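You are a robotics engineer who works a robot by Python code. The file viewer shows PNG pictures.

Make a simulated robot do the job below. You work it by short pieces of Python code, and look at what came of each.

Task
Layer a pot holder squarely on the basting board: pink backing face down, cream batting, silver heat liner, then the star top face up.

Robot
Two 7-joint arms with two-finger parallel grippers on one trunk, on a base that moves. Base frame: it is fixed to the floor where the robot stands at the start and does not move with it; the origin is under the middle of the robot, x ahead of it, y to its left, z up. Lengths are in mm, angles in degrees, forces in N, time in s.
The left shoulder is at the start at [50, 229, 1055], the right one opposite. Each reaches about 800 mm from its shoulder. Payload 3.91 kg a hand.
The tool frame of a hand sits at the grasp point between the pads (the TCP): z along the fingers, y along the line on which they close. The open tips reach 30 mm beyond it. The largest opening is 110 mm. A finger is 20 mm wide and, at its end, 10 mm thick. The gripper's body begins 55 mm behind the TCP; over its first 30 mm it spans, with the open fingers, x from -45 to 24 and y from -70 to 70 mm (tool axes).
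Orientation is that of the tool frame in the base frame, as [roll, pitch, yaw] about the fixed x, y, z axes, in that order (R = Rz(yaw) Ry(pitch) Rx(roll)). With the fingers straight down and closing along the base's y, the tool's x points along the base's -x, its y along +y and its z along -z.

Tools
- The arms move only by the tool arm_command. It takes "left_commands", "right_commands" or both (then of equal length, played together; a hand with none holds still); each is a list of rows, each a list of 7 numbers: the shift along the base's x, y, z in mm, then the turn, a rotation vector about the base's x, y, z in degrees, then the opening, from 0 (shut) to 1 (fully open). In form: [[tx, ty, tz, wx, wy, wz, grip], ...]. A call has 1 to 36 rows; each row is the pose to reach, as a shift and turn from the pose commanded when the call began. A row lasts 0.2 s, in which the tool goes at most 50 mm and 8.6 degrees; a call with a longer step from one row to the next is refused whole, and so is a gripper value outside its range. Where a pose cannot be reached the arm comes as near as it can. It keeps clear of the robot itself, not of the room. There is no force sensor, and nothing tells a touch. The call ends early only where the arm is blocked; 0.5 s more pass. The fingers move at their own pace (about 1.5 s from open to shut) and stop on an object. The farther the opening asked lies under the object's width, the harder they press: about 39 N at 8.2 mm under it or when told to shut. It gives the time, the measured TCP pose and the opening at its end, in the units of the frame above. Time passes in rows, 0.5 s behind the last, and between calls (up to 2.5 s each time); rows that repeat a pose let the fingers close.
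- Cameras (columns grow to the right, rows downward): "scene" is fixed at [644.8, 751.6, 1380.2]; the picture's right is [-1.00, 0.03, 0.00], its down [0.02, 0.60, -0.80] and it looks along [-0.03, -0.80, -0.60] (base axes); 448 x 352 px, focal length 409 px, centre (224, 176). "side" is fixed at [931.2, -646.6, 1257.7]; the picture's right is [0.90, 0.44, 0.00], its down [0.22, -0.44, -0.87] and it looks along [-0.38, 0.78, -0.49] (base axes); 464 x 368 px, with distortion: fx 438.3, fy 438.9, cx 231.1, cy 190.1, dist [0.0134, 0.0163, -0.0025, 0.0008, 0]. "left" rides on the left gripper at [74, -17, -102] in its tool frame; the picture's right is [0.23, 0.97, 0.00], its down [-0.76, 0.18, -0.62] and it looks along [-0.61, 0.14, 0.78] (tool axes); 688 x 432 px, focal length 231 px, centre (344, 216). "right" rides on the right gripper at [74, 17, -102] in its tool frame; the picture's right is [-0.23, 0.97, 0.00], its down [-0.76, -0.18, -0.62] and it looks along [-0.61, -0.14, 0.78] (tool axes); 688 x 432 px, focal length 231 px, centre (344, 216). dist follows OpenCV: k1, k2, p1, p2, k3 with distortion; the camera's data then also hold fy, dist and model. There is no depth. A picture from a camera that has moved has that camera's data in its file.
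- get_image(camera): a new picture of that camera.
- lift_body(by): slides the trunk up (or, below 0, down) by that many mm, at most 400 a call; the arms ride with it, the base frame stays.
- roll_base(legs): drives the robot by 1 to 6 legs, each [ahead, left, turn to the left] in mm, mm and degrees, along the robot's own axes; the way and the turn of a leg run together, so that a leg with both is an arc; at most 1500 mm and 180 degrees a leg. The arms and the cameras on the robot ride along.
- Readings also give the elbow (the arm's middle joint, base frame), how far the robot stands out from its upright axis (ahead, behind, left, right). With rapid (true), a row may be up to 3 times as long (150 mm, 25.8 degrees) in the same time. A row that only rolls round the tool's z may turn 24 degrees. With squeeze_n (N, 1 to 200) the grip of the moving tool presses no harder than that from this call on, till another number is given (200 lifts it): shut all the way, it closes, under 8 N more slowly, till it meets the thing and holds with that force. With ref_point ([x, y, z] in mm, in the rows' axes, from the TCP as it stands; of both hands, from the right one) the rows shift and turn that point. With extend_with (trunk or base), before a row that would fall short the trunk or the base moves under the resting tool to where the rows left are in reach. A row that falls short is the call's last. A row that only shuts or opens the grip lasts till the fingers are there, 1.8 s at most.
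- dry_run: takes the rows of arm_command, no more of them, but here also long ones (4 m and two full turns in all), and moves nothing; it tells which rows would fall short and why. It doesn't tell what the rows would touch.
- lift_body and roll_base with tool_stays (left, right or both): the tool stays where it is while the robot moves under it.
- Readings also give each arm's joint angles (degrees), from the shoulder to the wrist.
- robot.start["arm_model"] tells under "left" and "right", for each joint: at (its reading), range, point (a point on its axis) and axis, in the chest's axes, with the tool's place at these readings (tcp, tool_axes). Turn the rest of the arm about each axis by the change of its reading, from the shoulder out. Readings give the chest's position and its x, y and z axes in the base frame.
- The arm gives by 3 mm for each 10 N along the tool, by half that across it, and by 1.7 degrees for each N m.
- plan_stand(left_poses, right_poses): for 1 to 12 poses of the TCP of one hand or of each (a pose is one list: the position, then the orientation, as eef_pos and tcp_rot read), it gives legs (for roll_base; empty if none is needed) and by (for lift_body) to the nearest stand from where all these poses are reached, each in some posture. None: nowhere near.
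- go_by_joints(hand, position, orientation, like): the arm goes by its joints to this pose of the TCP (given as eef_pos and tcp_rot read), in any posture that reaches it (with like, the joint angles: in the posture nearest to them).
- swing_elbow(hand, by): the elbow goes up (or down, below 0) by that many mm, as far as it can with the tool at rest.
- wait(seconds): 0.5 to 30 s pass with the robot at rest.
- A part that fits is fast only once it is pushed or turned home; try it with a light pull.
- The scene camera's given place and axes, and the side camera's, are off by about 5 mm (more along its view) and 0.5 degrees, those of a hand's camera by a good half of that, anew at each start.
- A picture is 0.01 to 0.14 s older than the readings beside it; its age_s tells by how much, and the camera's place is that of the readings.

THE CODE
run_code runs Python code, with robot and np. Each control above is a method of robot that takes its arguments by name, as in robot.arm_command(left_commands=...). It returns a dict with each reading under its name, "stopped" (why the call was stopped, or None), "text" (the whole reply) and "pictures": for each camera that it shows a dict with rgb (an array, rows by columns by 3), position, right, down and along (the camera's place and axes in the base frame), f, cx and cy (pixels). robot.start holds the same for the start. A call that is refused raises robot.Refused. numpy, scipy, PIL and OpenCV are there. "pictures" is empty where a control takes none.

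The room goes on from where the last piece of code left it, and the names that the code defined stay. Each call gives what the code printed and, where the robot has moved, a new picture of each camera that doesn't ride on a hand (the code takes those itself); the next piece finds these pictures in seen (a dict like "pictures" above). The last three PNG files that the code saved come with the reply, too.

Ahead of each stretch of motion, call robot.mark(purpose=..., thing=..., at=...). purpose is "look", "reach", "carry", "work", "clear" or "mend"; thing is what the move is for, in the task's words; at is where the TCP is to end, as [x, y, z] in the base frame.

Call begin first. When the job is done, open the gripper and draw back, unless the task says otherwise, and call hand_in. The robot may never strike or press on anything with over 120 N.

Request:
begin()

```text
The code runs in /workdir/runs/start0.
clock: 0.0
left_eef_pos: [443.8, 284.5, 1034.1]
left_tcp_rot: [-179.9, 0.0, 180.0]
left_finger_gap: 110.0
left_joint angles: [99.4, 53.8, -71.2, 97.7, -80.2, 115.2, -133.0]
left_elbow: [244.0, 465.3, 1094.2]
right_eef_pos: [471.1, -96.7, 1101.9]
right_tcp_rot: [-180.0, 0.1, -180.0]
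right_finger_gap: 110.0
right_joint angles: [109.7, 21.4, -74.9, 77.2, -75.6, 115.2, -118.5]
right_elbow: [327.1, -323.4, 1156.4]
trunk travel left (down, up): [-275.0, 228.0]
robot x, y, heading: [-0.5, -0.4, 0.1]
stands out: [518.0, 295.0, 537.0, 394.0]
chest position: [-0.0, 0.4, 1054.8]
chest axes: [[1.0, 0.0, 0.0], [0.0, 1.0, 0.0], [0.0, 0.0, 1.0]]
at 0 s; pictures: scene, side
```

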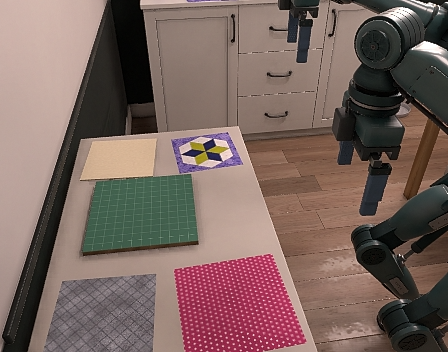

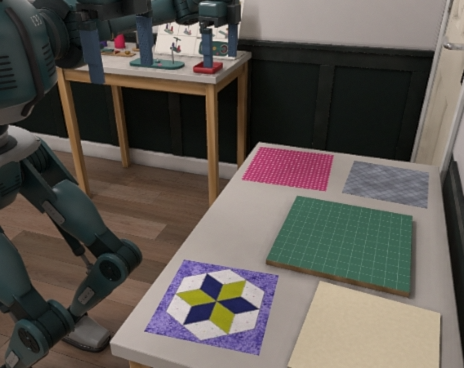

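```python
from PIL import Image
import cv2, json
print(robot.start.keys())
for k,v in robot.start.items():
    if k not in('pictures','text'): print(k, v)
P={}
for c in ['scene','side','left','right']:
    r=robot.get_image(camera=c)
    p=r['pictures'][c]; P[c]=p
    print(c,{k:v for k,v in p.items() if k!='rgb'})
def up(p,s=3,name=None,box=None):
    im=Image.fromarray(p['rgb'] if isinstance(p,dict) else p)
    if box: im=im.crop(box)
    im=im.resize((im.width*s,im.height*s),Image.BICUBIC)
    im.save(name)
up(P['scene'],3,'scene.png'); up(P['side'],3,'side.png')
Image.fromarray(np.vstack([P['left']['rgb'],P['right']['rgb']])).save('hands.png')
```

```text
dict_keys(['stopped', 'text', 'clock', 'left_eef_pos', 'left_tcp_rot', 'left_finger_gap', 'left_joint angles', 'left_elbow', 'right_eef_pos', 'right_tcp_rot', 'right_finger_gap', 'right_joint angles', 'right_elbow', 'trunk travel left (down, up)', 'robot x, y, heading', 'stands out', 'chest position', 'chest axes', 'pictures', 'arm_model'])
stopped None
clock 0.0
left_eef_pos [443.8, 284.5, 1034.1]
left_tcp_rot [-179.9, 0.0, 180.0]
left_finger_gap 110.0
left_joint angles [99.4, 53.8, -71.2, 97.7, -80.2, 115.2, -133.0]
left_elbow [244.0, 465.3, 1094.2]
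right_eef_pos [471.1, -96.7, 1101.9]
right_tcp_rot [-180.0, 0.1, -180.0]
right_finger_gap 110.0
right_joint angles [109.7, 21.4, -74.9, 77.2, -75.6, 115.2, -118.5]
right_elbow [327.1, -323.4, 1156.4]
trunk travel left (down, up) [-275.0, 228.0]
robot x, y, heading [-0.5, -0.4, 0.1]
stands out [518.0, 295.0, 537.0, 394.0]
chest position [-0.0, 0.4, 1054.8]
chest axes [[1.0, 0.0, 0.0], [0.0, 1.0, 0.0], [0.0, 0.0, 1.0]]
arm_model {'left': {'at': [99.37, 53.8, -71.23, 97.66, -80.19, 115.16, -133.01], 'range': [[-66.0, 170.0], [-23.0, 147.0], [-147.0, 147.0], [2.0, 144.0], [-164.0, 164.0], [-115.0, 115.0], [-172.0, 172.0]], 'point': [[50.0, 164.6, 0.0], [50.0, 229.0, 0.0], [104.2, 304.1, 8.9], [244.7, 468.0, 38.6], [317.4, 419.0, 82.5], [443.3, 284.0, 169.3], [443.3, 284.0, 114.3]], 'axis': [[0.0, -1.0, 0.0], [-0.1628, 0.0, 0.9867], [-0.5827, -0.807, -0.0962], [0.4104, -0.19, -0.8919], [-0.6176, 0.6617, -0.4252], [0.7311, 0.6823, 0.0], [0.0, 0.0, 1.0]], 'slides': [False, False, False, False, False, False, False], 'tcp': [443.3, 284.0, -20.7], 'tool_axes': [[-1.0, -0.0002, 0.0], [-0.0002, 1.0, 0.0], [0.0, 0.0, -1.0]]}, 'right': {'at': [109.73, 21.42, -74.88, 77.15, -75.59, 115.16, -118.54], 'range': [[-66.0, 170.0], [-23.0, 147.0], [-147.0, 147.0], [2.0, 144.0], [-164.0, 164.0], [-115.0, 115.0], [-172.0, 172.0]], 'point': [[50.0, -164.6, 0.0], [50.0, -229.0, 0.0], [131.5, -263.0, 29.2], [326.5, -324.2, 104.7], [384.0, -259.0, 150.0], [472.3, -96.8, 236.8], [472.3, -96.8, 181.8]], 'axis': [[0.0, -1.0, 0.0], [0.3376, 0.0, -0.9413], [0.8763, -0.3651, 0.3143], [-0.4155, -0.2429, 0.8766], [0.4324, 0.7951, 0.4253], [-0.8785, 0.4778, 0.0], [0.0001, 0.0001, -1.0]], 'slides': [False, False, False, False, False, False, False], 'tcp': [472.3, -96.8, 46.8], 'tool_axes': [[-1.0, 0.0001, -0.0001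], [0.0001, 1.0, 0.0001], [0.0001, 0.0001, -1.0]]}}
scene {'position': array([ 644.8,  751.6, 1380.2]), 'right': array([-0.9995,  0.0321,  0.    ]), 'down': array([ 0.0193,  0.6027, -0.7977]), 'along': array([-0.0256, -0.7973, -0.603 ]), 'f': 409.1, 'cx': 224.0, 'cy': 176.0, 'age_s': 0.09}
side {'position': array([ 931.2, -646.6, 1257.7]), 'right': array([0.8977, 0.4406, 0.    ]), 'down': array([ 0.2175, -0.4432, -0.8696]), 'along': array([-0.3832,  0.7807, -0.4937]), 'f': 438.3, 'cx': 231.1, 'cy': 190.1, 'fy': 438.9, 'dist': array([ 0.0134,  0.0163, -0.0025,  0.0008,  0.    ]), 'model': 'radial', 'age_s': 0.088}
left {'position': array([ 370.1,  266.4, 1137. ]), 'right': array([-2.275e-01,  9.738e-01,  1.000e-04]), 'down': array([0.7612, 0.1779, 0.6237]), 'along': array([ 0.6074,  0.1421, -0.7817]), 'f': 231.4, 'cx': 344.0, 'cy': 216.0, 'age_s': 0.088}
right {'position': array([ 399. ,  -78.4, 1203.4]), 'right': array([ 0.2274,  0.9738, -0.0012]), 'down': array([ 0.7621, -0.1773,  0.6228]), 'along': array([ 0.6062, -0.1426, -0.7824]), 'f': 231.4, 'cx': 344.0, 'cy': 216.0, 'age_s': 0.083}
at 0 s; pictures: scene.png, side.png, hands.png
```

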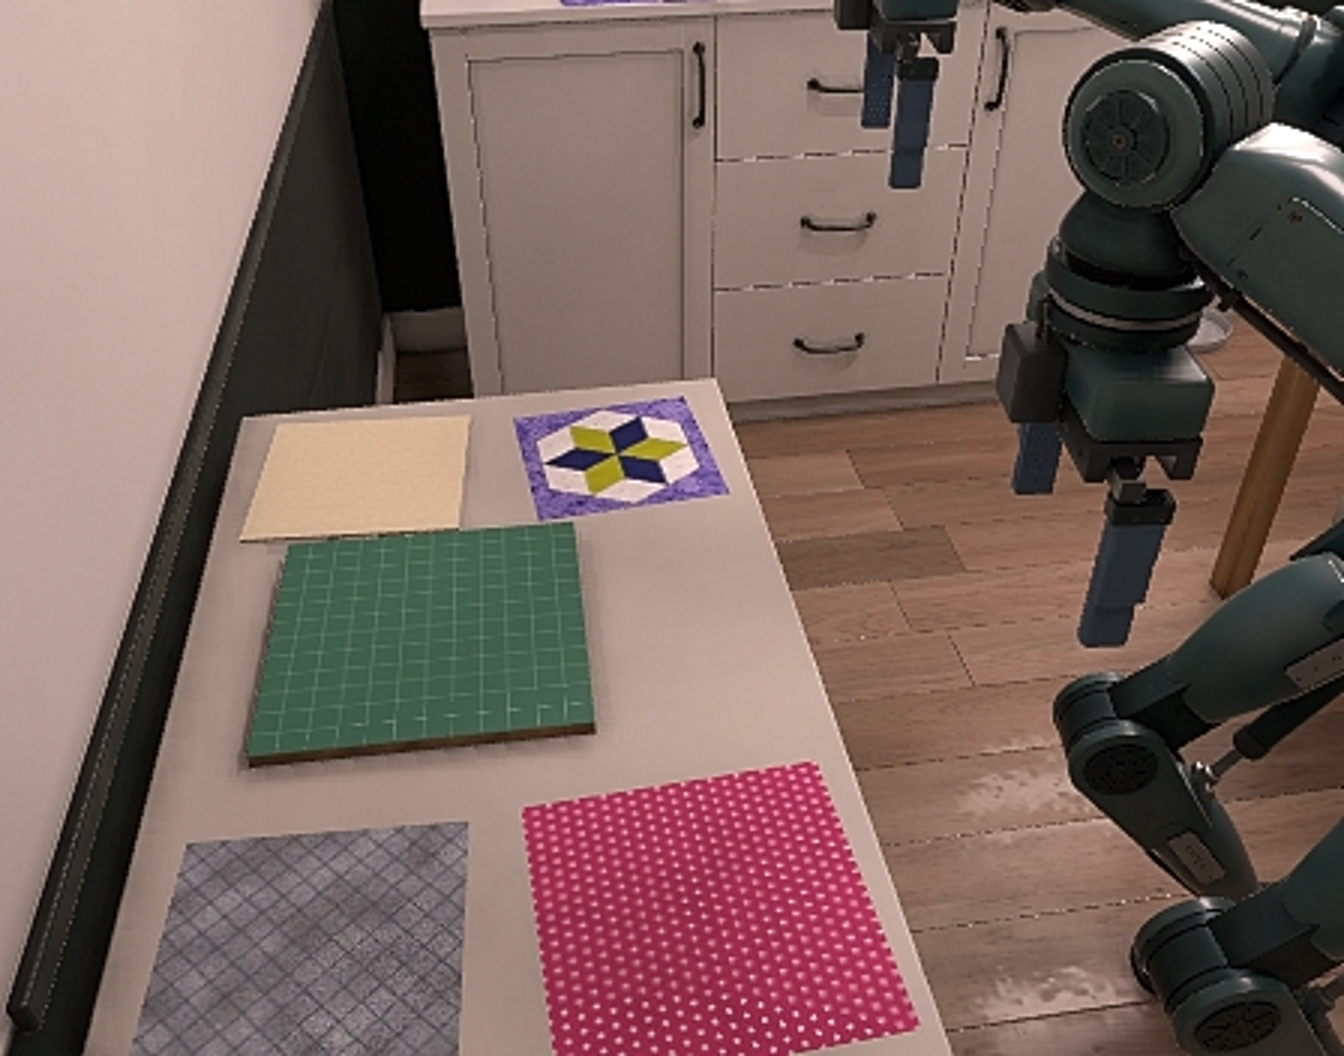

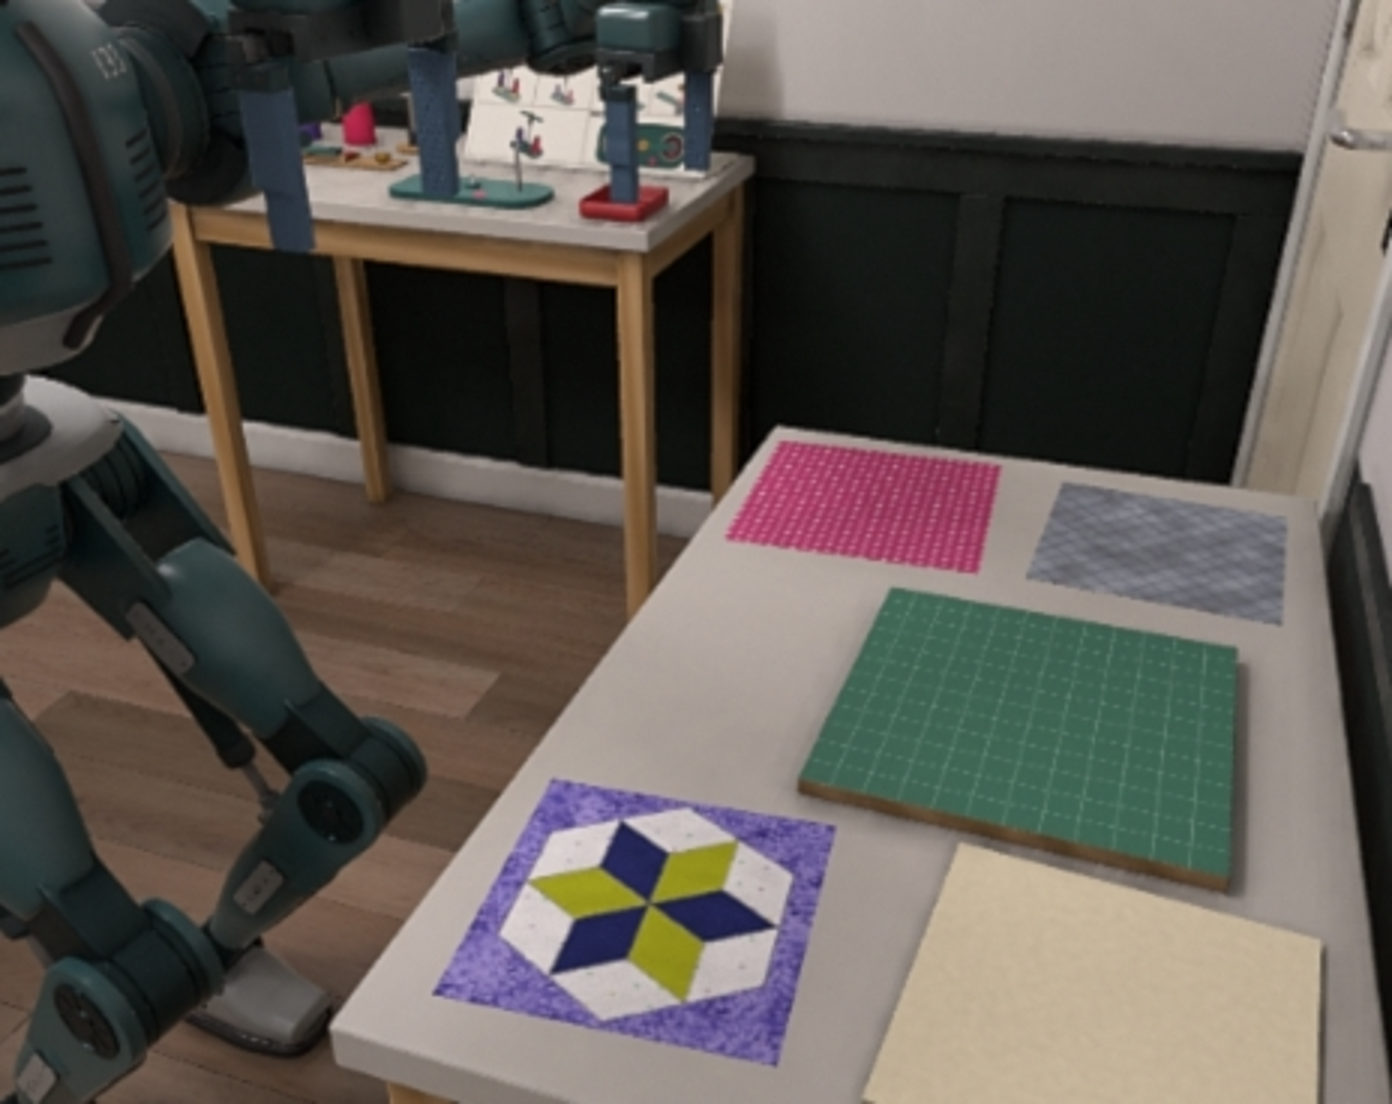

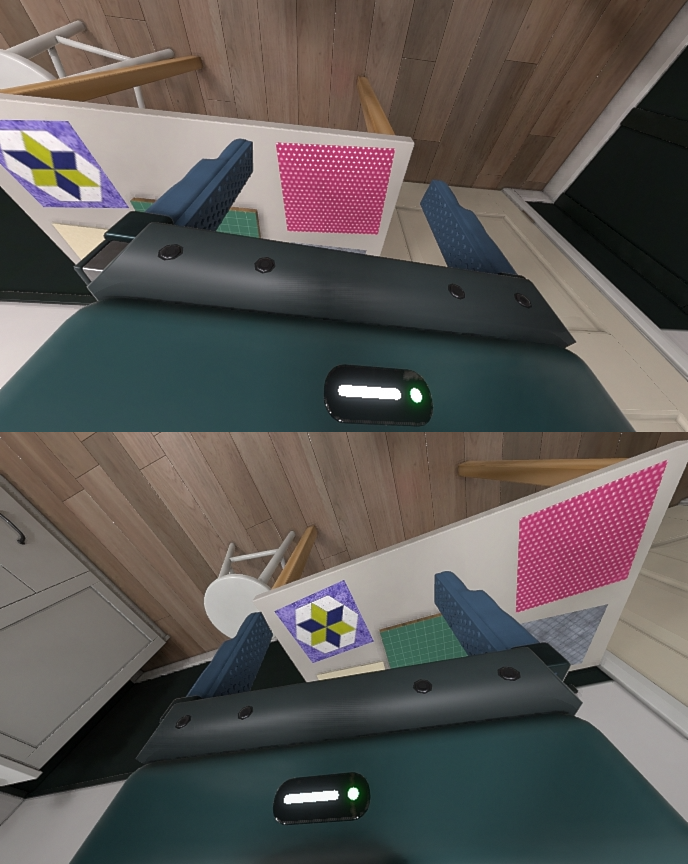

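```python
def ray(p,u,v):
    fy=p.get('fy',p['f'])
    if 'dist' in p:
        K=np.array([[p['f'],0,p['cx']],[0,fy,p['cy']],[0,0,1.]])
        xy=cv2.undistortPoints(np.array([[[u,v]]],float),K,np.array(p['dist'],float))[0,0]
    else: xy=[(u-p['cx'])/p['f'],(v-p['cy'])/fy]
    d=np.array(p['along'])+xy[0]*np.array(p['right'])+xy[1]*np.array(p['down'])
    return np.array(p['position'],float),d/np.linalg.norm(d)
def proj(p,X):
    X=np.atleast_2d(np.array(X,float))-p['position']
    z=X@p['along'];x=X@p['right']/z;y=X@p['down']/z
    if 'dist' in p:
        k1,k2,p1,p2,k3=p['dist'];r2=x*x+y*y;f=1+k1*r2+k2*r2**2+k3*r2**3
        x,y=x*f+2*p1*x*y+p2*(r2+2*x*x),y*f+p1*(r2+2*y*y)+2*p2*x*y
    return np.stack([p['cx']+p['f']*x,p['cy']+p.get('fy',p['f'])*y],-1)
def tri(obs):
    A=np.zeros((3,3));b=np.zeros(3);R=[]
    for p,u,v in obs:
        o,d=ray(p,u,v);M=np.eye(3)-np.outer(d,d);A+=M;b+=M@o;R.append((o,M))
    X=np.linalg.solve(A,b)
    return X,[round(float(np.linalg.norm(M@(X-o))),1) for o,M in R]
def onz(p,u,v,z):
    o,d=ray(p,u,v);return o+d*(z-o[2])/d[2]
S=P['scene'];D=P['side']
pts={'star_nr':((684,397),(433,994)),'star_fr':((514,417),(777,1066)),'star_fl':((538,520),(836,826)),'star_nl':((731,493),(552,779)),
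'star_c':((616,455),(649,905)),
'pink_nr':((816,761),(726,538)),'pink_fr':((523,807),(978,573)),'pink_nl':((920,1028),(781,441)),
'silv_nr':((468,822),(1027,577)),'silv_fr':((187,844),(1283,624)),
'board_nr':((573,521),(799,780)),'board_fr':((289,545),(1230,878)),'board_nl':((594,722),(891,588)),'board_fl':((247,757),(1238,648)),
'cream_nl':((459,527),(958,843)),'cream_fl':((241,540),(1323,938)),'tab_nr':((715,379),(332,1027))}
for k,(a,b) in pts.items():
    X,e=tri([(S,a[0]/3,a[1]/3),(D,b[0]/3,b[1]/3)]);print(k,X.round(1),e)
up(P['left'],3,'l.png',(0,60,460,280));up(P['right'],3,'r.png',(230,0,688,270))
```

```text
star_nr [ 604.5 -286.8  752.9] [5.5, 5.5]
star_fr [ 772.6 -254.   754.3] [8.8, 8.8]
star_fl [739.1 -85.3 756.3] [7.7, 7.7]
star_nl [ 570.5 -118.6  755.8] [5.9, 5.9]
star_c [ 671.9 -185.8  753.6] [6.3, 6.3]
pink_nr [537.9 198.8 761.8] [7.4, 7.4]
pink_fr [732.9 229.3 761. ] [9.3, 9.3]
pink_nl [505.3 391.4 762.6] [6.7, 6.7]
silv_nr [767.6 239.4 760.4] [9.6, 9.6]
silv_fr [945.  247.6 759.5] [11.8, 11.8]
board_nr [708.5 -68.  767. ] [7.9, 7.9]
board_fr [943.2 -48.3 766.8] [11.3, 11.3]
board_nl [686.5 165.  770.1] [7.7, 7.7]
board_fl [920.5 185.  769.3] [11.5, 11.5]
cream_nl [805.9 -73.9 759.9] [9.0, 9.0]
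cream_fl [989.6 -66.8 760. ] [12.8, 12.8]
tab_nr [ 571.5 -323.8  750.9] [5.5, 5.5]
at 0 s; pictures: l.png, r.png
```

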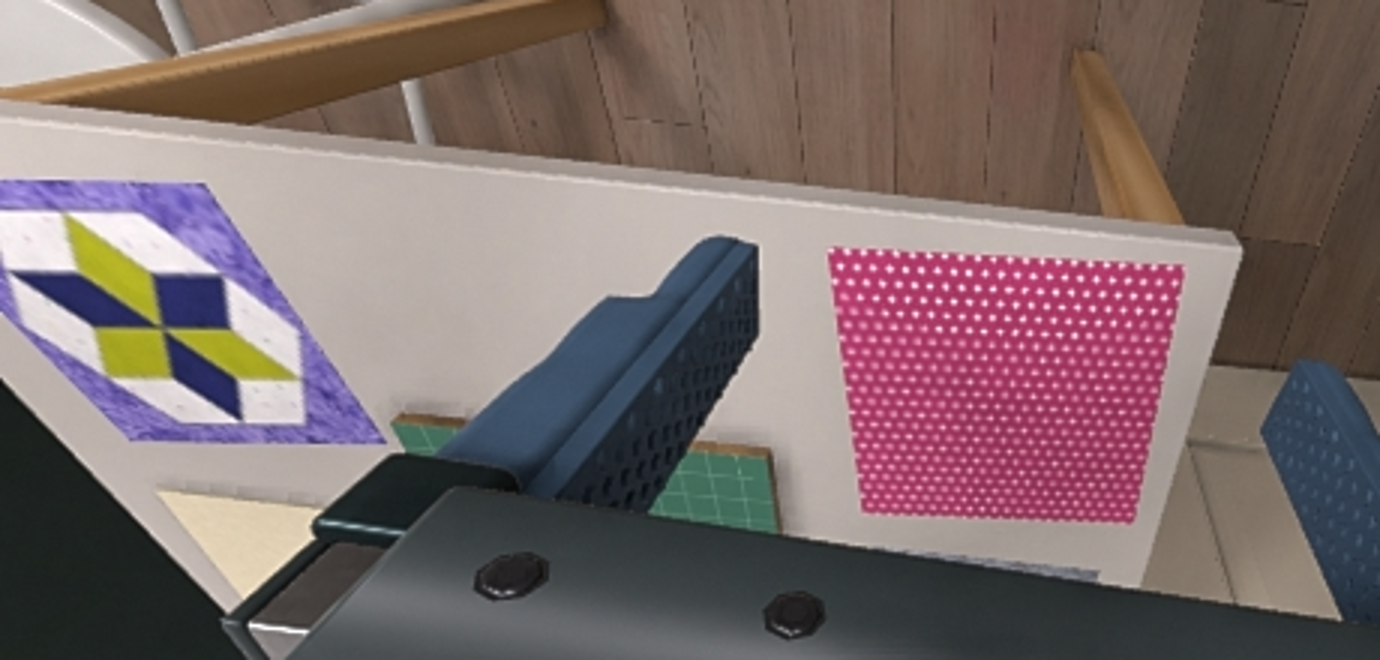

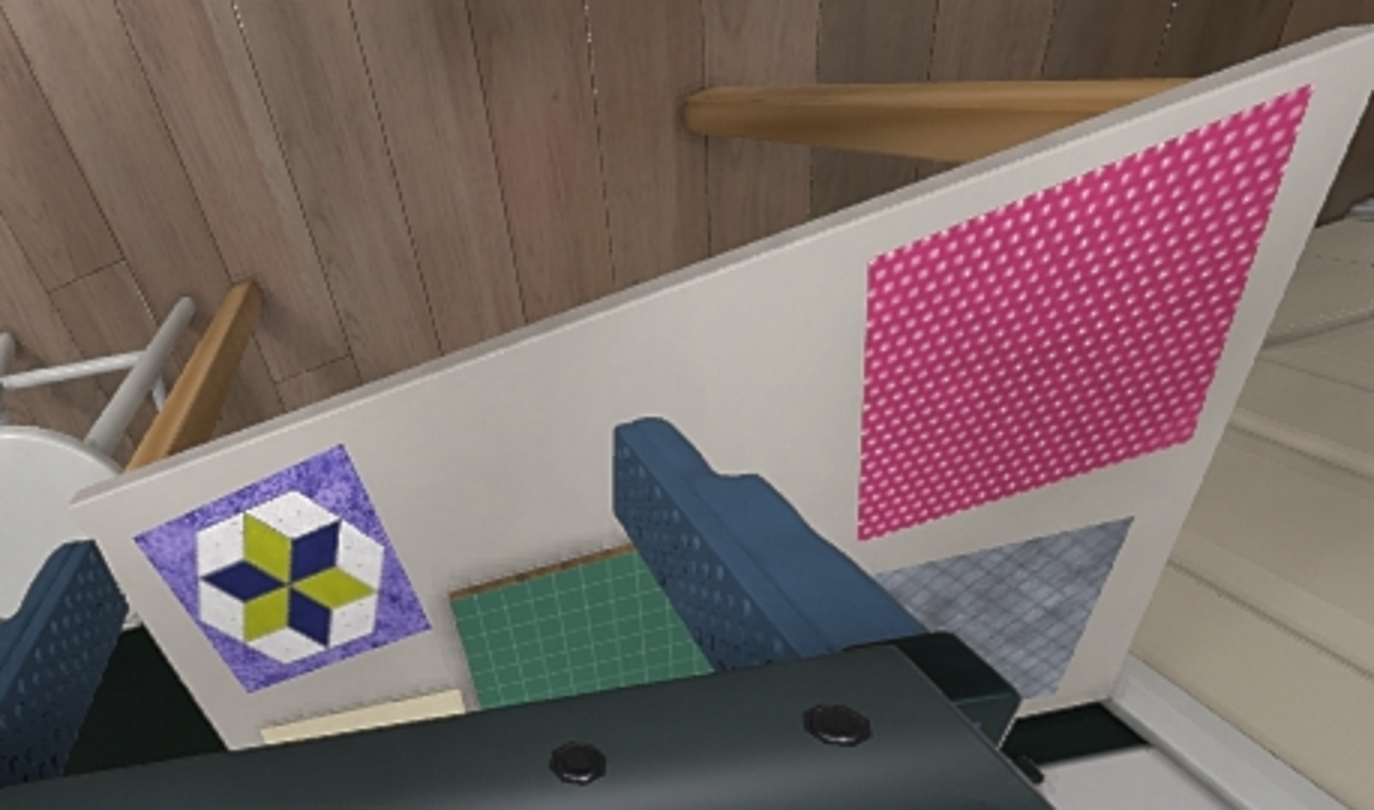

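```python
from scipy.optimize import least_squares
from scipy.spatial.transform import Rotation as Rot
from scipy.ndimage import map_coordinates, gaussian_filter
def edgepts(p,a,b,t0=0.08,t1=0.92,w=2.5,n=None,sig=0.6):
    im=p['rgb'].astype(float);a=np.array(a,float);b=np.array(b,float)
    L=np.linalg.norm(b-a);e=(b-a)/L;nn=np.array([-e[1],e[0]])
    n=n or max(4,int(L*(t1-t0)/6));out=[]
    ss=np.arange(-w-1.5,w+1.51,0.1)
    for t in np.linspace(t0,t1,n):
        c=a+(b-a)*t;prof=0
        for dt in np.linspace(-2.5,2.5,6):
            q=c+dt*e+ss[:,None]*nn
            prof=prof+np.stack([map_coordinates(im[...,k],[q[:,1]-.5,q[:,0]-.5],order=1,mode='nearest') for k in range(3)],-1)/6
        g=np.linalg.norm(gaussian_filter(prof,(sig*10,0),order=(1,0),mode='nearest'),axis=1)
        g[np.abs(ss)>w]=0
        i=np.argmax(g)
        if abs(ss[i])<w-0.15: out.append(c+ss[i]*nn)
    return np.array(out)
Lc=P['left'];Rc=P['right']
def l3(u,v):return (u/3,v/3+60)
def r3(u,v):return (u/3+230,v/3)
def s3(u,v):return (u/3,v/3)
# corner order: nr, fr, fl, nl ; edges: 0 right (nr-fr),1 far,2 left,3 near
E=[]
def addq(cam,obj,cs,edges=(0,1,2,3),tt={}):
    for i in edges:
        t0,t1=tt.get(i,(0.08,0.92))
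        q=edgepts(P[cam],cs[i],cs[(i+1)%4],t0,t1,w=1.8)
        E.append((cam,obj,i,q))
addq('scene','star',[s3(684,397),s3(514,417),s3(538,520),s3(731,493)])
addq('side','star',[s3(433,994),s3(777,1066),s3(836,826),s3(552,779)])
addq('right','star',[r3(134,538),r3(247,693),r3(431,628),r3(343,444)])
addq('left','star',[l3(-120,180),l3(131,441),l3(388,444),l3(206,183)],(1,2))
addq('scene','pink',[s3(816,761),s3(523,807),s3(555,1056),s3(920,1028)],(0,1,3))
addq('side','pink',[s3(726,538),s3(978,573),s3(1002,465),s3(781,441)])
addq('left','pink',[l3(829,248),l3(862,514),l3(1133,524),l3(1185,266)])
addq('right','pink',[r3(868,261),r3(858,542),r3(1193,439),r3(1312,84)])
addq('scene','silv',[s3(468,822),s3(187,844),s3(131,1056),s3(462,1056)],(0,1,3))
addq('side','silv',[s3(1027,577),s3(1283,624),s3(1287,516),s3(1064,483)])
addq('right','silv',[r3(878,574),r3(0,0),r3(1055,692),r3(1134,516)],(2,3))
addq('scene','cream',[s3(471,415),s3(277,421),s3(241,540),s3(459,527)],(0,1,3))
addq('side','cream',[s3(866,1099),s3(1321,1104),s3(1323,938),s3(958,843)],(1,2,3))
addq('scene','board',[s3(573,521),s3(289,545),s3(247,757),s3(594,722)],(0,1,3))
addq('side','board',[s3(799,780),s3(1230,878),s3(1238,648),s3(891,588)],(2,3))
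addq('right','board',[r3(450,600),r3(480,706),r3(0,0),r3(0,0)],(0,))
def campose(p,x):
    q=dict(p);R=Rot.from_rotvec(np.radians(x[3:6])).as_matrix()
    q['position']=p['position']+x[:3]
    for k in('right','down','along'):q[k]=R@p[k]
    return q
def sq(cx,cy,th,s,z,s2=None):
    s2=s2 or s
    c,si=np.cos(np.radians(th)),np.sin(np.radians(th))
    return np.array([[cx+c*a*s/2-si*b*s2/2,cy+si*a*s/2+c*b*s2/2,z] for a,b in[(-1,-1),(1,-1),(1,1),(-1,1)]])
cams=['scene','side','left','right'];objs=['star','pink','silv','cream','board']
x0=np.r_[np.zeros(24),[672,-186,11,172],[620,310,9,197],[850,335,3,180],[900,-165,2,185],[815,58,5,235],756,4,12]
def unpack(x):
    C={c:campose(P[c],x[6*i:6*i+6]) for i,c in enumerate(cams)}
    Q={}
    for i,o in enumerate(objs):
        Q[o]=sq(*x[24+4*i:28+4*i],x[44]+{'cream':x[45],'board':x[46]}.get(o,0))
    return C,Q
def lineres(p,A,B,q):
    # residual in px of points q to the projected 3D line
    n=np.cross(A-p['position'],B-p['position']);n/=np.linalg.norm(n)
    return np.array([ray(p,*u)[1]@n*p['f'] for u in q])
def res(x):
    C,Q=unpack(x);r=[]
    for cam,o,i,q in E:
        if len(q): r+=list(lineres(C[cam],Q[o][i],Q[o][(i+1)%4],q)/0.4)
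    for i,c in enumerate(cams):
        s=(4,0.4) if i<2 else (2,0.25)
        r+=list(x[6*i:6*i+3]/s[0])+list(x[6*i+3:6*i+6]/s[1])
    r.append((x[45]-3)/2)
    return np.array(r)
sol=least_squares(res,x0,loss='soft_l1');x=sol.x
np.set_printoptions(suppress=True,precision=2,linewidth=150)
print(x[:24].reshape(4,6));print(x[24:44].reshape(5,4),x[44:])
C,Q=unpack(x)
for cam,o,i,q in E:
    r=lineres(C[cam],Q[o][i],Q[o][(i+1)%4],q);print(cam,o,i,len(q),r.mean().round(2),r.std().round(2))
for o in Q:print(o,Q[o].round(1).tolist())
cov=np.linalg.inv(sol.jac.T@sol.jac);print(np.sqrt(np.diag(cov))[24:])
```

```text
[[ 0.89  5.12  4.83 -0.22 -0.43  0.39]
 [-3.09  8.57 -3.75 -0.16  0.14  0.38]
 [ 1.51 -0.25 -3.64  0.23 -0.41 -0.12]
 [-0.89 -2.08  3.01 -0.33 -0.23 -0.04]]
[[ 677.23 -190.36   11.92  170.05]
 [ 619.47  305.36    9.97  198.54]
 [ 850.3   328.8     4.04  177.61]
 [ 905.6  -161.87    2.97  182.17]
 [ 816.58   55.29    5.75  234.22]] [760.65   3.67  11.6 ]
scene star 0 6 -0.03 0.09
scene star 1 4 0.02 0.05
scene star 2 7 -0.05 0.08
scene star 3 4 -0.17 0.07
side star 0 16 0.03 0.11
side star 1 11 -0.03 0.09
side star 2 13 0.07 0.14
side star 3 11 0.03 0.09
right star 0 8 -0.02 0.05
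right star 1 9 -0.0 0.08
right star 2 9 -0.01 0.11
right star 3 10 -0.02 0.05
left star 1 11 0.0 0.09
left star 2 14 -0.01 0.05
scene pink 0 13 0.02 0.11
scene pink 1 11 -0.01 0.14
scene pink 3 13 0.01 0.05
side pink 0 11 0.02 0.11
side pink 1 5 -0.18 0.05
side pink 2 9 0.06 0.06
side pink 3 5 -0.36 0.13
left pink 0 12 0.05 0.07
left pink 1 12 -0.06 0.08
left pink 2 12 0.06 0.1
left pink 3 7 -0.38 0.77
right pink 0 13 0.04 0.09
right pink 1 16 0.0 0.03
right pink 2 17 0.04 0.1
right pink 3 22 0.0 0.08
scene silv 0 13 -0.04 0.09
scene silv 1 10 -0.0 0.06
scene silv 3 10 -0.03 0.09
side silv 0 12 0.09 0.09
side silv 1 5 -0.01 0.1
side silv 2 10 0.07 0.09
side silv 3 4 0.05 0.06
right silv 2 9 -0.04 0.03
right silv 3 12 0.01 0.05
scene cream 0 8 0.04 0.14
scene cream 1 5 -0.15 0.03
scene cream 3 5 0.04 0.12
side cream 1 7 0.04 0.06
side cream 2 17 0.01 0.07
side cream 3 12 -0.02 0.04
scene board 0 9 0.24 0.63
scene board 1 2 0.07 0.08
scene board 3 9 0.01 0.08
side board 2 16 -0.01 0.07
side board 3 9 0.0 0.09
right board 0 5 -0.05 0.08
star [[611.6, -291.1, 760.6], [778.0, -256.0, 760.6], [742.9, -89.6, 760.6], [576.5, -124.7, 760.6]]
pink [[538.9, 190.4, 760.6], [734.4, 224.8, 760.6], [700.1, 420.3, 760.6], [504.5, 386.0, 760.6]]
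silv [[768.0, 234.0, 760.6], [945.1, 246.5, 760.6], [932.6, 423.6, 760.6], [755.5, 411.1, 760.6]]
cream [[819.4, -257.5, 764.3], [1001.3, -248.1, 764.3], [991.9, -66.2, 764.3], [809.9, -75.6, 764.3]]
board [[711.8, -73.0, 772.2], [944.8, -49.5, 772.2], [921.4, 183.6, 772.2], [688.3, 160.1, 772.2]]
[2.26 3.16 0.19 1.11 2.03 2.12 0.18 1.27 3.06 2.42 0.23 1.19 3.31 3.33 0.22 1.24 2.81 2.39 0.23 1.77 4.27 0.55 0.55]
at 0 s; pictures: none, as the robot has not moved
```

```python
Sc,Dc=C['scene'],C['side']
# table corners
for nm,c,uv in [('nr',Sc,s3(715,379)),('fr',Sc,s3(243,418)),('nr',Dc,s3(332,1027)),('nl',Dc,s3(778,426)),('fl',Dc,s3(1313,497)),('nl',C['left'],l3(1242,247))]:
    print(nm,onz(c,*uv,760.6).round(0))
print('knee L',tri([(Sc,*s3(1205,960)),(Dc,*s3(365,770))]))
print('knee R',tri([(Sc,*s3(1105,725)),(Dc,*s3(130,985))]))
print('leg foot left',onz(C['left'],*l3(1085,55),0),onz(C['right'],*r3(690,110),0))
print('leg foot right',onz(C['left'],*l3(600,12),0),onz(C['right'],*r3(245,290),0))
print('stool',tri([(C['left'],165,53),(C['right'],292,536-432)]))
print('toe',onz(Dc,*s3(325,1035),10))
def ony(p,u,v,y):
    o,d=ray(p,u,v);return o+d*(y-o[1])/d[1]
for uv in[(120,420),(170,250),(110,330),(215,550),(425,770)]: print(uv,ony(Dc,*s3(*uv),0).round(0),ony(Dc,*s3(*uv),120).round(0))
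AM=robot.start['arm_model']
def fk(h,q):
    m=AM[h];T=np.eye(4);pts=[]
    for a,p,q0,qi in zip(m['axis'],m['point'],m['at'],q):
        a=np.array(a)/np.linalg.norm(a);R=Rot.from_rotvec(a*np.radians(qi-q0)).as_matrix();M=np.eye(4);M[:3,:3]=R;M[:3,3]=p-R@p
        pts.append((T@np.r_[p,1])[:3]);T=T@M
    return (T@np.r_[m['tcp'],1])[:3],T[:3,:3]@np.array(m['tool_axes']).T,np.array(pts)
for h in('left','right'):
    p,R,pts=fk(h,AM[h]['at']);print(h,np.linalg.norm(pts[3]-pts[1]),np.linalg.norm(pts[5]-pts[3]))
    q=list(AM[h]['at']);q[3]=2;p,R,pts=fk(h,q);print(np.linalg.norm(pts[5]-pts[1]))
def pose(p,yaw): return [float(a) for a in p]+[180.,0.,float(yaw)]
try:
    print(robot.plan_stand(left_poses=[pose([678,402,790],100),pose([905,150,990],96),pose([735,132,800],96)],right_poses=[pose([707,234,790],-80),pose([922,-20,990],-84),pose([752,-37,800],-84)])['text'])
except Exception as e: print(e)
```

```text
nr [ 580. -325.  761.]
fr [1040. -268.  761.]
nr [ 581. -328.  761.]
nl [489. 415. 761.]
fl [948. 472. 761.]
nl [488. 413. 761.]
knee L (array([173.35, 139.63, 439.47]), [0.3, 0.3])
knee R (array([ 166.68, -155.56,  424.29]), [0.5, 0.5])
leg foot left [514.91 379.38   0.  ] [526.49 371.99   0.  ]
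leg foot right [ 615.26 -281.88    0.  ] [ 601.39 -292.67    0.  ]
stool (array([ 599.14, -381.93,   51.17]), [2.3, 2.3])
toe [ 53.55 130.72  10.  ]
(120, 420) [118.   0. 856.] [-34. 120. 781.]
(170, 250) [209.   0. 998.] [ 73. 120. 950.]
(110, 330) [131.   0. 929.] [-19. 120. 868.]
(215, 550) [191.   0. 760.] [ 52. 120. 667.]
(425, 770) [372.   0. 608.] [267. 120. 486.]
left 310.6751518869831 300.63341464314976
610.6051695811849
right 310.6080810281664 300.69720650514864
610.5987656129153
legs: [[375.0, 75.0, 0.0]]
by: -100.0
at 0 s; pictures: scene, side
```

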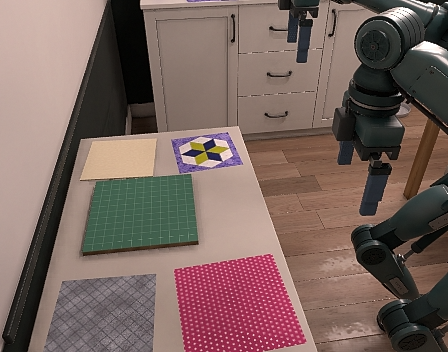

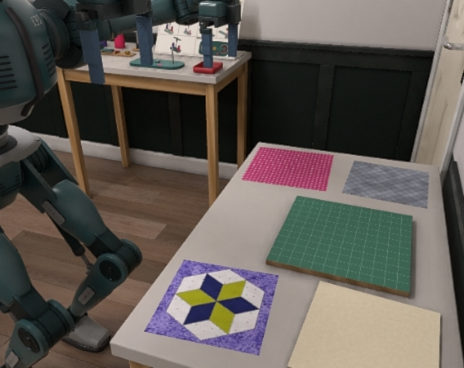

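```python
up(P['scene'],8,'a.png',(0,280,100,352));up(P['side'],8,'b.png',(390,130,464,230))
print('rail end',tri([(Sc,*s3(22,1022)),(Dc,*s3(1358,484))]))
print('wall foot far',onz(Sc,*s3(388,400),0), onz(Sc,*s3(398,352),0))
def Rt(yaw,tilt=0): return Rot.from_euler('xyz',[180,0,yaw],degrees=True).as_matrix()
def ik(h,p,R,base,q0,cz=1055):
    Rb=Rot.from_euler('z',base[2],degrees=True).as_matrix()
    pl=Rb.T@(np.array(p,float)-[base[0],base[1],cz]);Rl=Rb.T@R
    lo,hi=np.array(AM[h]['range']).T
    def f(q):
        a,B,pts=fk(h,q)
        return np.r_[a-pl,Rot.from_matrix(B@Rl.T).as_rotvec()*300,(q-q0)*0.003]
    s=least_squares(f,np.clip(q0,lo+1,hi-1),bounds=(lo,hi))
    return s.x,np.linalg.norm(s.fun[:6]),fk(h,s.x)[2][3]
base=(385,45,6.5)
T={'pink':((678,402,790),(707,234,790),10),'silv':((781,398,790),(792,250,790),4),'cream':((836,-89,790),(843,-241,790),3),'star':((721,-128,790),(750,-265,790),12),
'hang':((895,150,985),(912,-20,985),6),'end':((735,132,802),(752,-37,802),6)}
for k,(a,b,th) in T.items():
    for h,p,y in(('left',a,th+90),('right',b,th-90)):
        q,e,el=ik(h,p,Rt(y),base,np.array([70,30,-60,80,-60,90,110.]))
        print(k,h,q.round(0),round(e,1),el.round(0))
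```

```text
rail end (array([973.65, 398.5 , 810.05]), [0.7, 0.7])
wall foot far [ 1219.82 -1578.67     0.  ] [ 1231.18 -1796.01     0.  ]
pink left [  57.   79.  -70.  128. -103.   83.  142.] 0.0 [118. 530. -37.]
pink right [  57.  -14.  -73.   83. -127.  108.  172.] 0.0 [ 303. -136. -155.]
silv left [  64.   62.  -71.  106. -103.   89.  130.] 0.0 [199. 494. -66.]
silv right [  79.  -15.  -91.   61. -100.   87.  169.] 0.0 [ 339. -129.  -56.]
cream left [ 80. -22. -92.  51. -98.  85. 159.] 0.0 [326.  96. -49.]
cream right [  62.   67.  -70.  107. -102.   88.  132.] 0.0 [ 176. -507.  -59.]
star left [  45.  -23.  -65.   78. -144.  112.  172.] 28.4 [ 254.   91. -190.]
star right [  57.   84.  -71.  126. -101.   81.  127.] 0.0 [  97. -535.  -23.]
hang left [ 97.  14. -78.  72. -87. 105. 149.] 0.0 [353. 285.  42.]
hang right [ 95.  26. -76.  80. -88. 107. 145.] 0.0 [ 336. -347.   31.]
end left [  58.   22.  -68.  115. -115.  109.  172.] 0.0 [ 302.  329. -151.]
end right [  65.   40.  -75.  122. -107.   99.  170.] 0.0 [ 280. -411. -102.]
at 0 s; pictures: a.png, b.png
```

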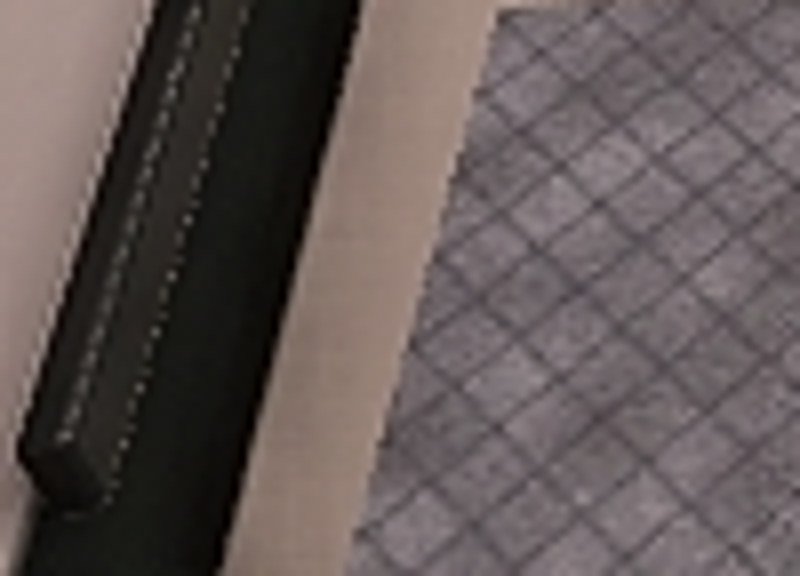

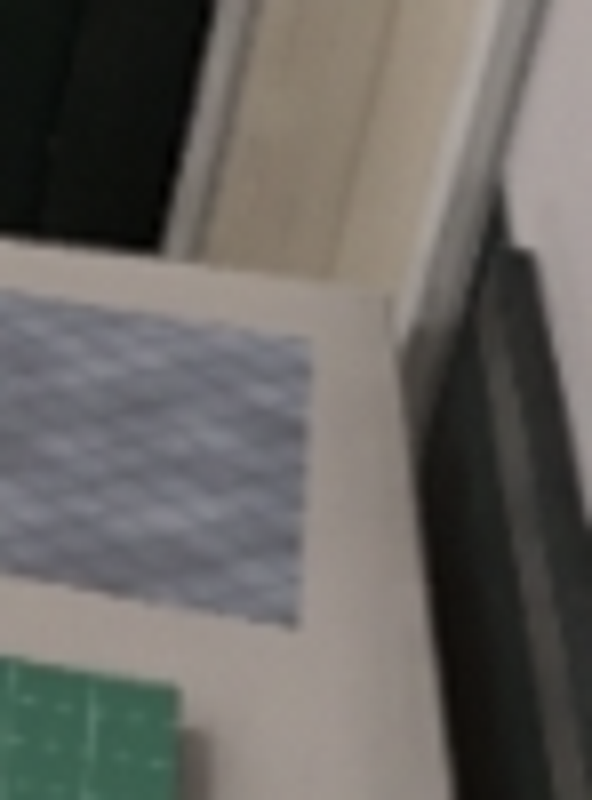

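```python
q0=np.array([75,30,-70,85,85,-90,-35.])
T={'pink':((678,402,790),(707,234,790),10),'pinkup':((678,402,1010),(707,234,1010),10),'silv':((781,398,790),(792,250,790),4),'cream':((836,-89,790),(843,-241,790),3),'star':((721,-115,790),(750,-252,790),12),'starN':((604,-134,790),(633,-271,790),12),
'hang':((905,150,1000),(922,-20,1000),6),'end':((735,132,802),(752,-37,802),6)}
for base,ks in [((365,75,20),['pink','pinkup','silv','hang','end']),((370,20,-10),['cream','star','starN','hang','end']),((380,35,4),['pink','silv','cream','star','hang','end'])]:
    print(base)
    for k in ks:
        a,b,th=T[k]
        for h,p,y in(('left',a,th+90),('right',b,th-90)):
            q,e,el=ik(h,p,Rt(y),base,q0)
            print('  ',k,h,q.round(0),round(e,1),el.round(0))
```

```text
(365, 75, 20)
   pink left [ 68.  51. -78. 114.  75. -91. -38.] 0.0 [248. 456. -76.]
   pink right [ 70.  10. -82. 100.  71. -97.   7.] 0.0 [ 340. -265. -105.]
   pinkup left [  92.   46.  -64.  109.  101. -115.  -34.] 0.0 [278. 439.  15.]
   pinkup right [  97.    7.  -71.   95.   99. -109.   10.] 0.0 [ 357. -250.   45.]
   silv left [ 73.  35. -79.  89.  76. -91. -53.] 0.0 [306. 389. -74.]
   silv right [ 73.   9. -81.  82.  72. -94.  -3.] 0.0 [ 346. -259.  -89.]
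   hang left [ 106.  -23.  -90.   23.  101. -101.  -57.] 1.8 [317.  89.  75.]
   hang right [  91.   48.  -66.   89.   90. -114.  -35.] 0.0 [ 273. -445.   11.]
   end left [ 73.   3. -84.  95.  74. -96. -14.] 0.0 [348. 226. -87.]
   end right [ 64.  65. -76. 132.  76. -90. -10.] 0.0 [ 184. -503.  -59.]
(370, 20, -10)
   cream left [ 74.   7. -81.  77.  73. -93.  -9.] 0.0 [349. 245. -84.]
   cream right [ 73.  35. -79.  87.  76. -91. -53.] 0.0 [ 304. -393.  -73.]
   star left [ 69.   3. -82.  94.  69. -98.  20.] 0.0 [ 341.  225. -109.]
   star right [ 69.  49. -78. 111.  76. -91. -52.] 0.0 [ 254. -452.  -73.]
   starN left [  64.   -6.  -86.  105.   66. -103.   39.] 0.0 [ 325.  176. -134.]
   starN right [ 64.  68. -79. 135.  74. -87. -45.] 0.0 [ 174. -508.  -56.]
   hang left [  92.   39.  -68.   86.   90. -113.  -27.] 0.0 [303. 409.  16.]
   hang right [  99.  -12.  -74.   36.   84. -106.  -57.] 0.0 [ 345. -147.   55.]
   end left [ 65.  51. -76. 128.  74. -95.   1.] 0.0 [243. 457. -84.]
   end right [ 73.  14. -83. 101.  74. -96. -21.] 0.0 [ 343. -286.  -87.]
(380, 35, 4)
   pink left [ 64.  84. -79. 127.  79. -80. -40.] 0.0 [ 97. 536. -19.]
   pink right [ 72. -16. -87.  77.  71. -94.  -5.] 0.0 [ 329. -124.  -89.]
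   silv left [ 66.  67. -75. 107.  79. -86. -51.] 0.0 [180. 506. -51.]
   silv right [ 75. -22. -85.  52.  73. -90. -17.] 0.0 [322. -96. -70.]
   cream left [ 76. -16. -84.  56.  73. -90. -19.] 0.0 [333. 123. -71.]
   cream right [ 67.  61. -75. 104.  78. -88. -48.] 0.0 [ 205. -491.  -59.]
   star left [ 71. -16. -86.  79.  70. -95.  11.] 0.0 [327. 126. -96.]
   star right [ 64.  75. -77. 125.  78. -84. -49.] 0.0 [ 139. -524.  -38.]
   hang left [  95.   16.  -71.   70.   87. -110.  -34.] 0.0 [352. 296.  32.]
   hang right [  95.   17.  -71.   70.   87. -110.  -39.] 0.0 [ 350. -304.   31.]
   end left [ 69.  30. -80. 117.  74. -97.  -4.] 0.0 [311. 367. -96.]
   end right [ 69.  35. -79. 118.  74. -96. -11.] 0.0 [ 300. -390.  -91.]
at 0 s; pictures: none, as the robot has not moved
```

```python
ST={}
def upd(r):
    global LAST
    LAST=r
    for h in('left','right'):
        ST[h]=dict(p=np.array(r[h+'_eef_pos'],float),R=Rot.from_euler('xyz',r[h+'_tcp_rot'],degrees=True).as_matrix(),g=r[h+'_finger_gap'])
    return r
def show(r):
    print('stopped',r['stopped'],'t',r['clock'],'base',r['robot x, y, heading'],'chest',r['chest position'])
    for h in('left','right'):print(h,r[h+'_eef_pos'],r[h+'_tcp_rot'],r[h+'_finger_gap'],r[h+'_joint angles'],r[h+'_elbow'])
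pl=[390,270,950];pr=[390,20,950]
ql,e,_=ik('left',pl,Rt(84),(0,0,0),q0);print(ql,e)
qr,e,_=ik('right',pr,Rt(-96),(0,0,0),q0);print(qr,e)
robot.mark(purpose='reach',thing='pink backing',at=[678,402,790])
r=upd(robot.go_by_joints(hand='left',position=pl,orientation=[180,0,84],like=[float(a) for a in ql]));show(r)
robot.mark(purpose='reach',thing='pink backing',at=[707,234,790])
r=upd(robot.go_by_joints(hand='right',position=pr,orientation=[180,0,-96],like=[float(a) for a in qr]));show(r)
print(r['text'])
```

```text
[  82.1    61.4   -63.75  117.04   95.54 -108.89  -40.33] 0.00011524094349061288
[  89.13   10.56  -73.62   98.11   91.46 -106.18    3.64] 0.00012784640146204631
stopped None t 5.7 base [-0.5, -0.4, 0.1] chest [-0.0, 0.4, 1054.5]
left [390.6, 269.3, 949.3] [-180.0, 0.2, 83.8] 110.0 [81.7, 61.5, -63.3, 116.9, 95.6, -108.9, -40.7] [211.1, 493.3, 1040.1]
right [471.2, -96.8, 1101.5] [-180.0, 0.1, -180.0] 110.0 [109.6, 21.4, -74.7, 77.1, -75.7, 115.3, -118.5] [328.3, -322.4, 1157.4]
stopped None t 11.5 base [-0.5, -0.4, 0.1] chest [0.3, 0.9, 1053.5]
left [390.8, 269.1, 949.4] [-180.0, 0.2, 83.8] 110.0 [81.7, 61.3, -62.9, 116.8, 95.6, -109.3, -40.7] [216.8, 492.6, 1037.6]
right [390.2, 20.4, 950.1] [180.0, 0.0, -95.8] 110.0 [92.5, 11.4, -76.9, 98.1, 94.5, -103.0, 3.3] [356.8, -273.2, 1070.6]
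clock: 11.5
left_eef_pos: [390.8, 269.1, 949.4]
left_tcp_rot: [-180.0, 0.2, 83.8]
left_finger_gap: 110.0
left_joint angles: [81.7, 61.3, -62.9, 116.8, 95.6, -109.3, -40.7]
left_elbow: [216.8, 492.6, 1037.6]
right_eef_pos: [390.2, 20.4, 950.1]
right_tcp_rot: [180.0, 0.0, -95.8]
right_finger_gap: 110.0
right_joint angles: [92.5, 11.4, -76.9, 98.1, 94.5, -103.0, 3.3]
right_elbow: [356.8, -273.2, 1070.6]
trunk travel left (down, up): [-275.0, 228.0]
robot x, y, heading: [-0.5, -0.4, 0.1]
stands out: [461.0, 295.0, 562.0, 326.0]
chest position: [0.3, 0.9, 1053.5]
chest axes: [[1.0, 0.0, 0.0], [0.0, 1.0, 0.0001], [0.0, -0.0001, 1.0]]
at 12 s; pictures: scene, side
```

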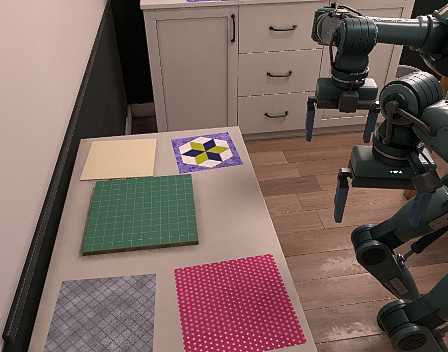

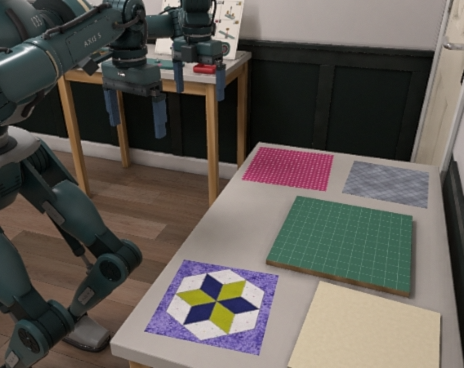

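```python
def pic(c): return robot.get_image(camera=c)['pictures'][c]
P['l1']=pic('left');P['r1']=pic('right')
Image.fromarray(np.vstack([P['l1']['rgb'],P['r1']['rgb']])).resize((1032,1296),Image.BICUBIC).save('hands.png')
print('other table foot',onz(Dc,*s3(378,500),0),onz(Dc,*s3(262,595),0))
for sep in(168,140,125):
    d=(249-sep)/2
    r=robot.dry_run(left_commands=[[0,-d,-160,0,0,6,0.4]],right_commands=[[0,d,-160,0,0,6,0.4]]);print(sep,r['text'][:400])
```

```text
other table foot [-795.27 1302.75    0.  ] [-739.38  889.85    0.  ]
168 every row is in reach
140 every row is in reach
125 every row is in reach
at 12 s; pictures: scene, side, hands.png
```

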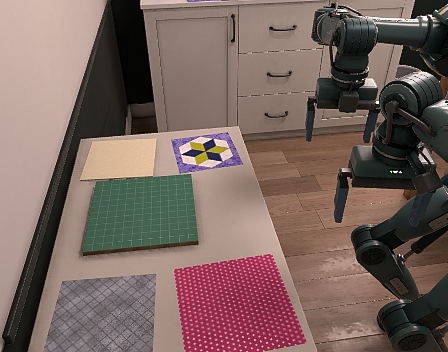

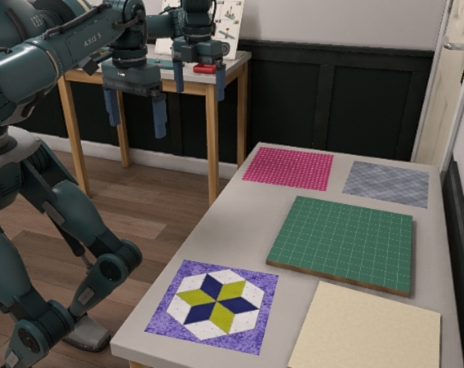

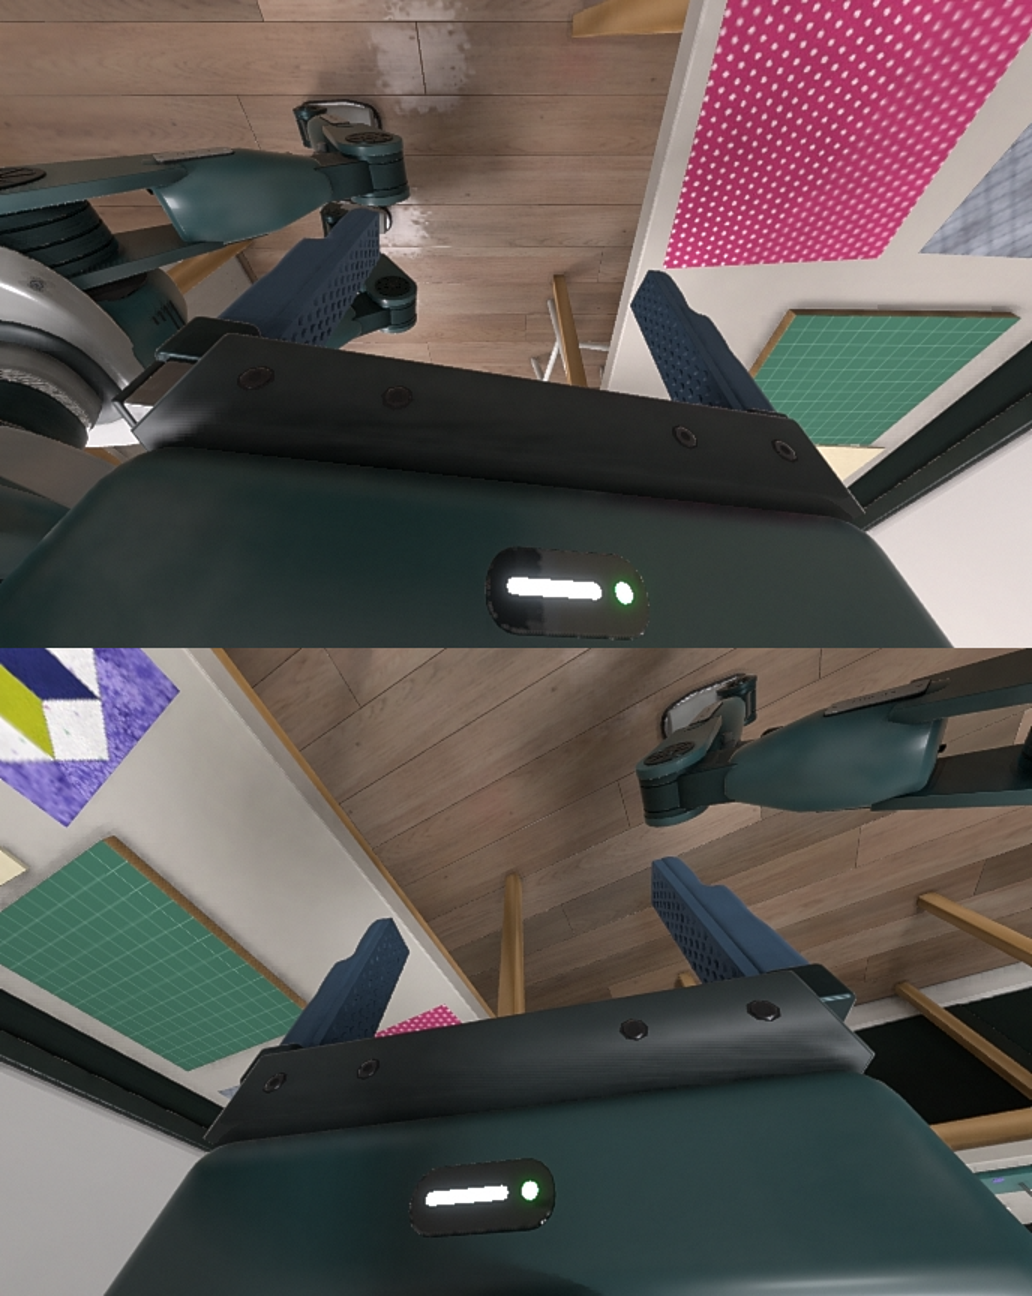

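```python
robot.mark(purpose='reach',thing='pink backing',at=[692,318,790])
r=upd(robot.roll_base(legs=[[376,0,16]]));show(r)
P['l2']=pic('left');P['r2']=pic('right')
Image.fromarray(np.vstack([P['l2']['rgb'],P['r2']['rgb']])).resize((1032,1296),Image.BICUBIC).save('hands.png')
```

```text
stopped None t 14.1 base [368.3, 52.3, 16.1] chest [367.4, 51.5, 1052.5]
left [666.4, 419.5, 950.6] [180.0, 0.2, 99.9] 110.0 [81.7, 61.3, -62.9, 116.8, 95.6, -109.3, -40.7] [438.0, 583.1, 1037.0]
right [736.0, 178.4, 949.1] [-179.9, 0.2, -79.7] 110.0 [92.5, 11.4, -76.9, 98.1, 94.4, -102.9, 3.3] [784.5, -111.1, 1070.4]
at 14 s; pictures: scene, side, hands.png
```

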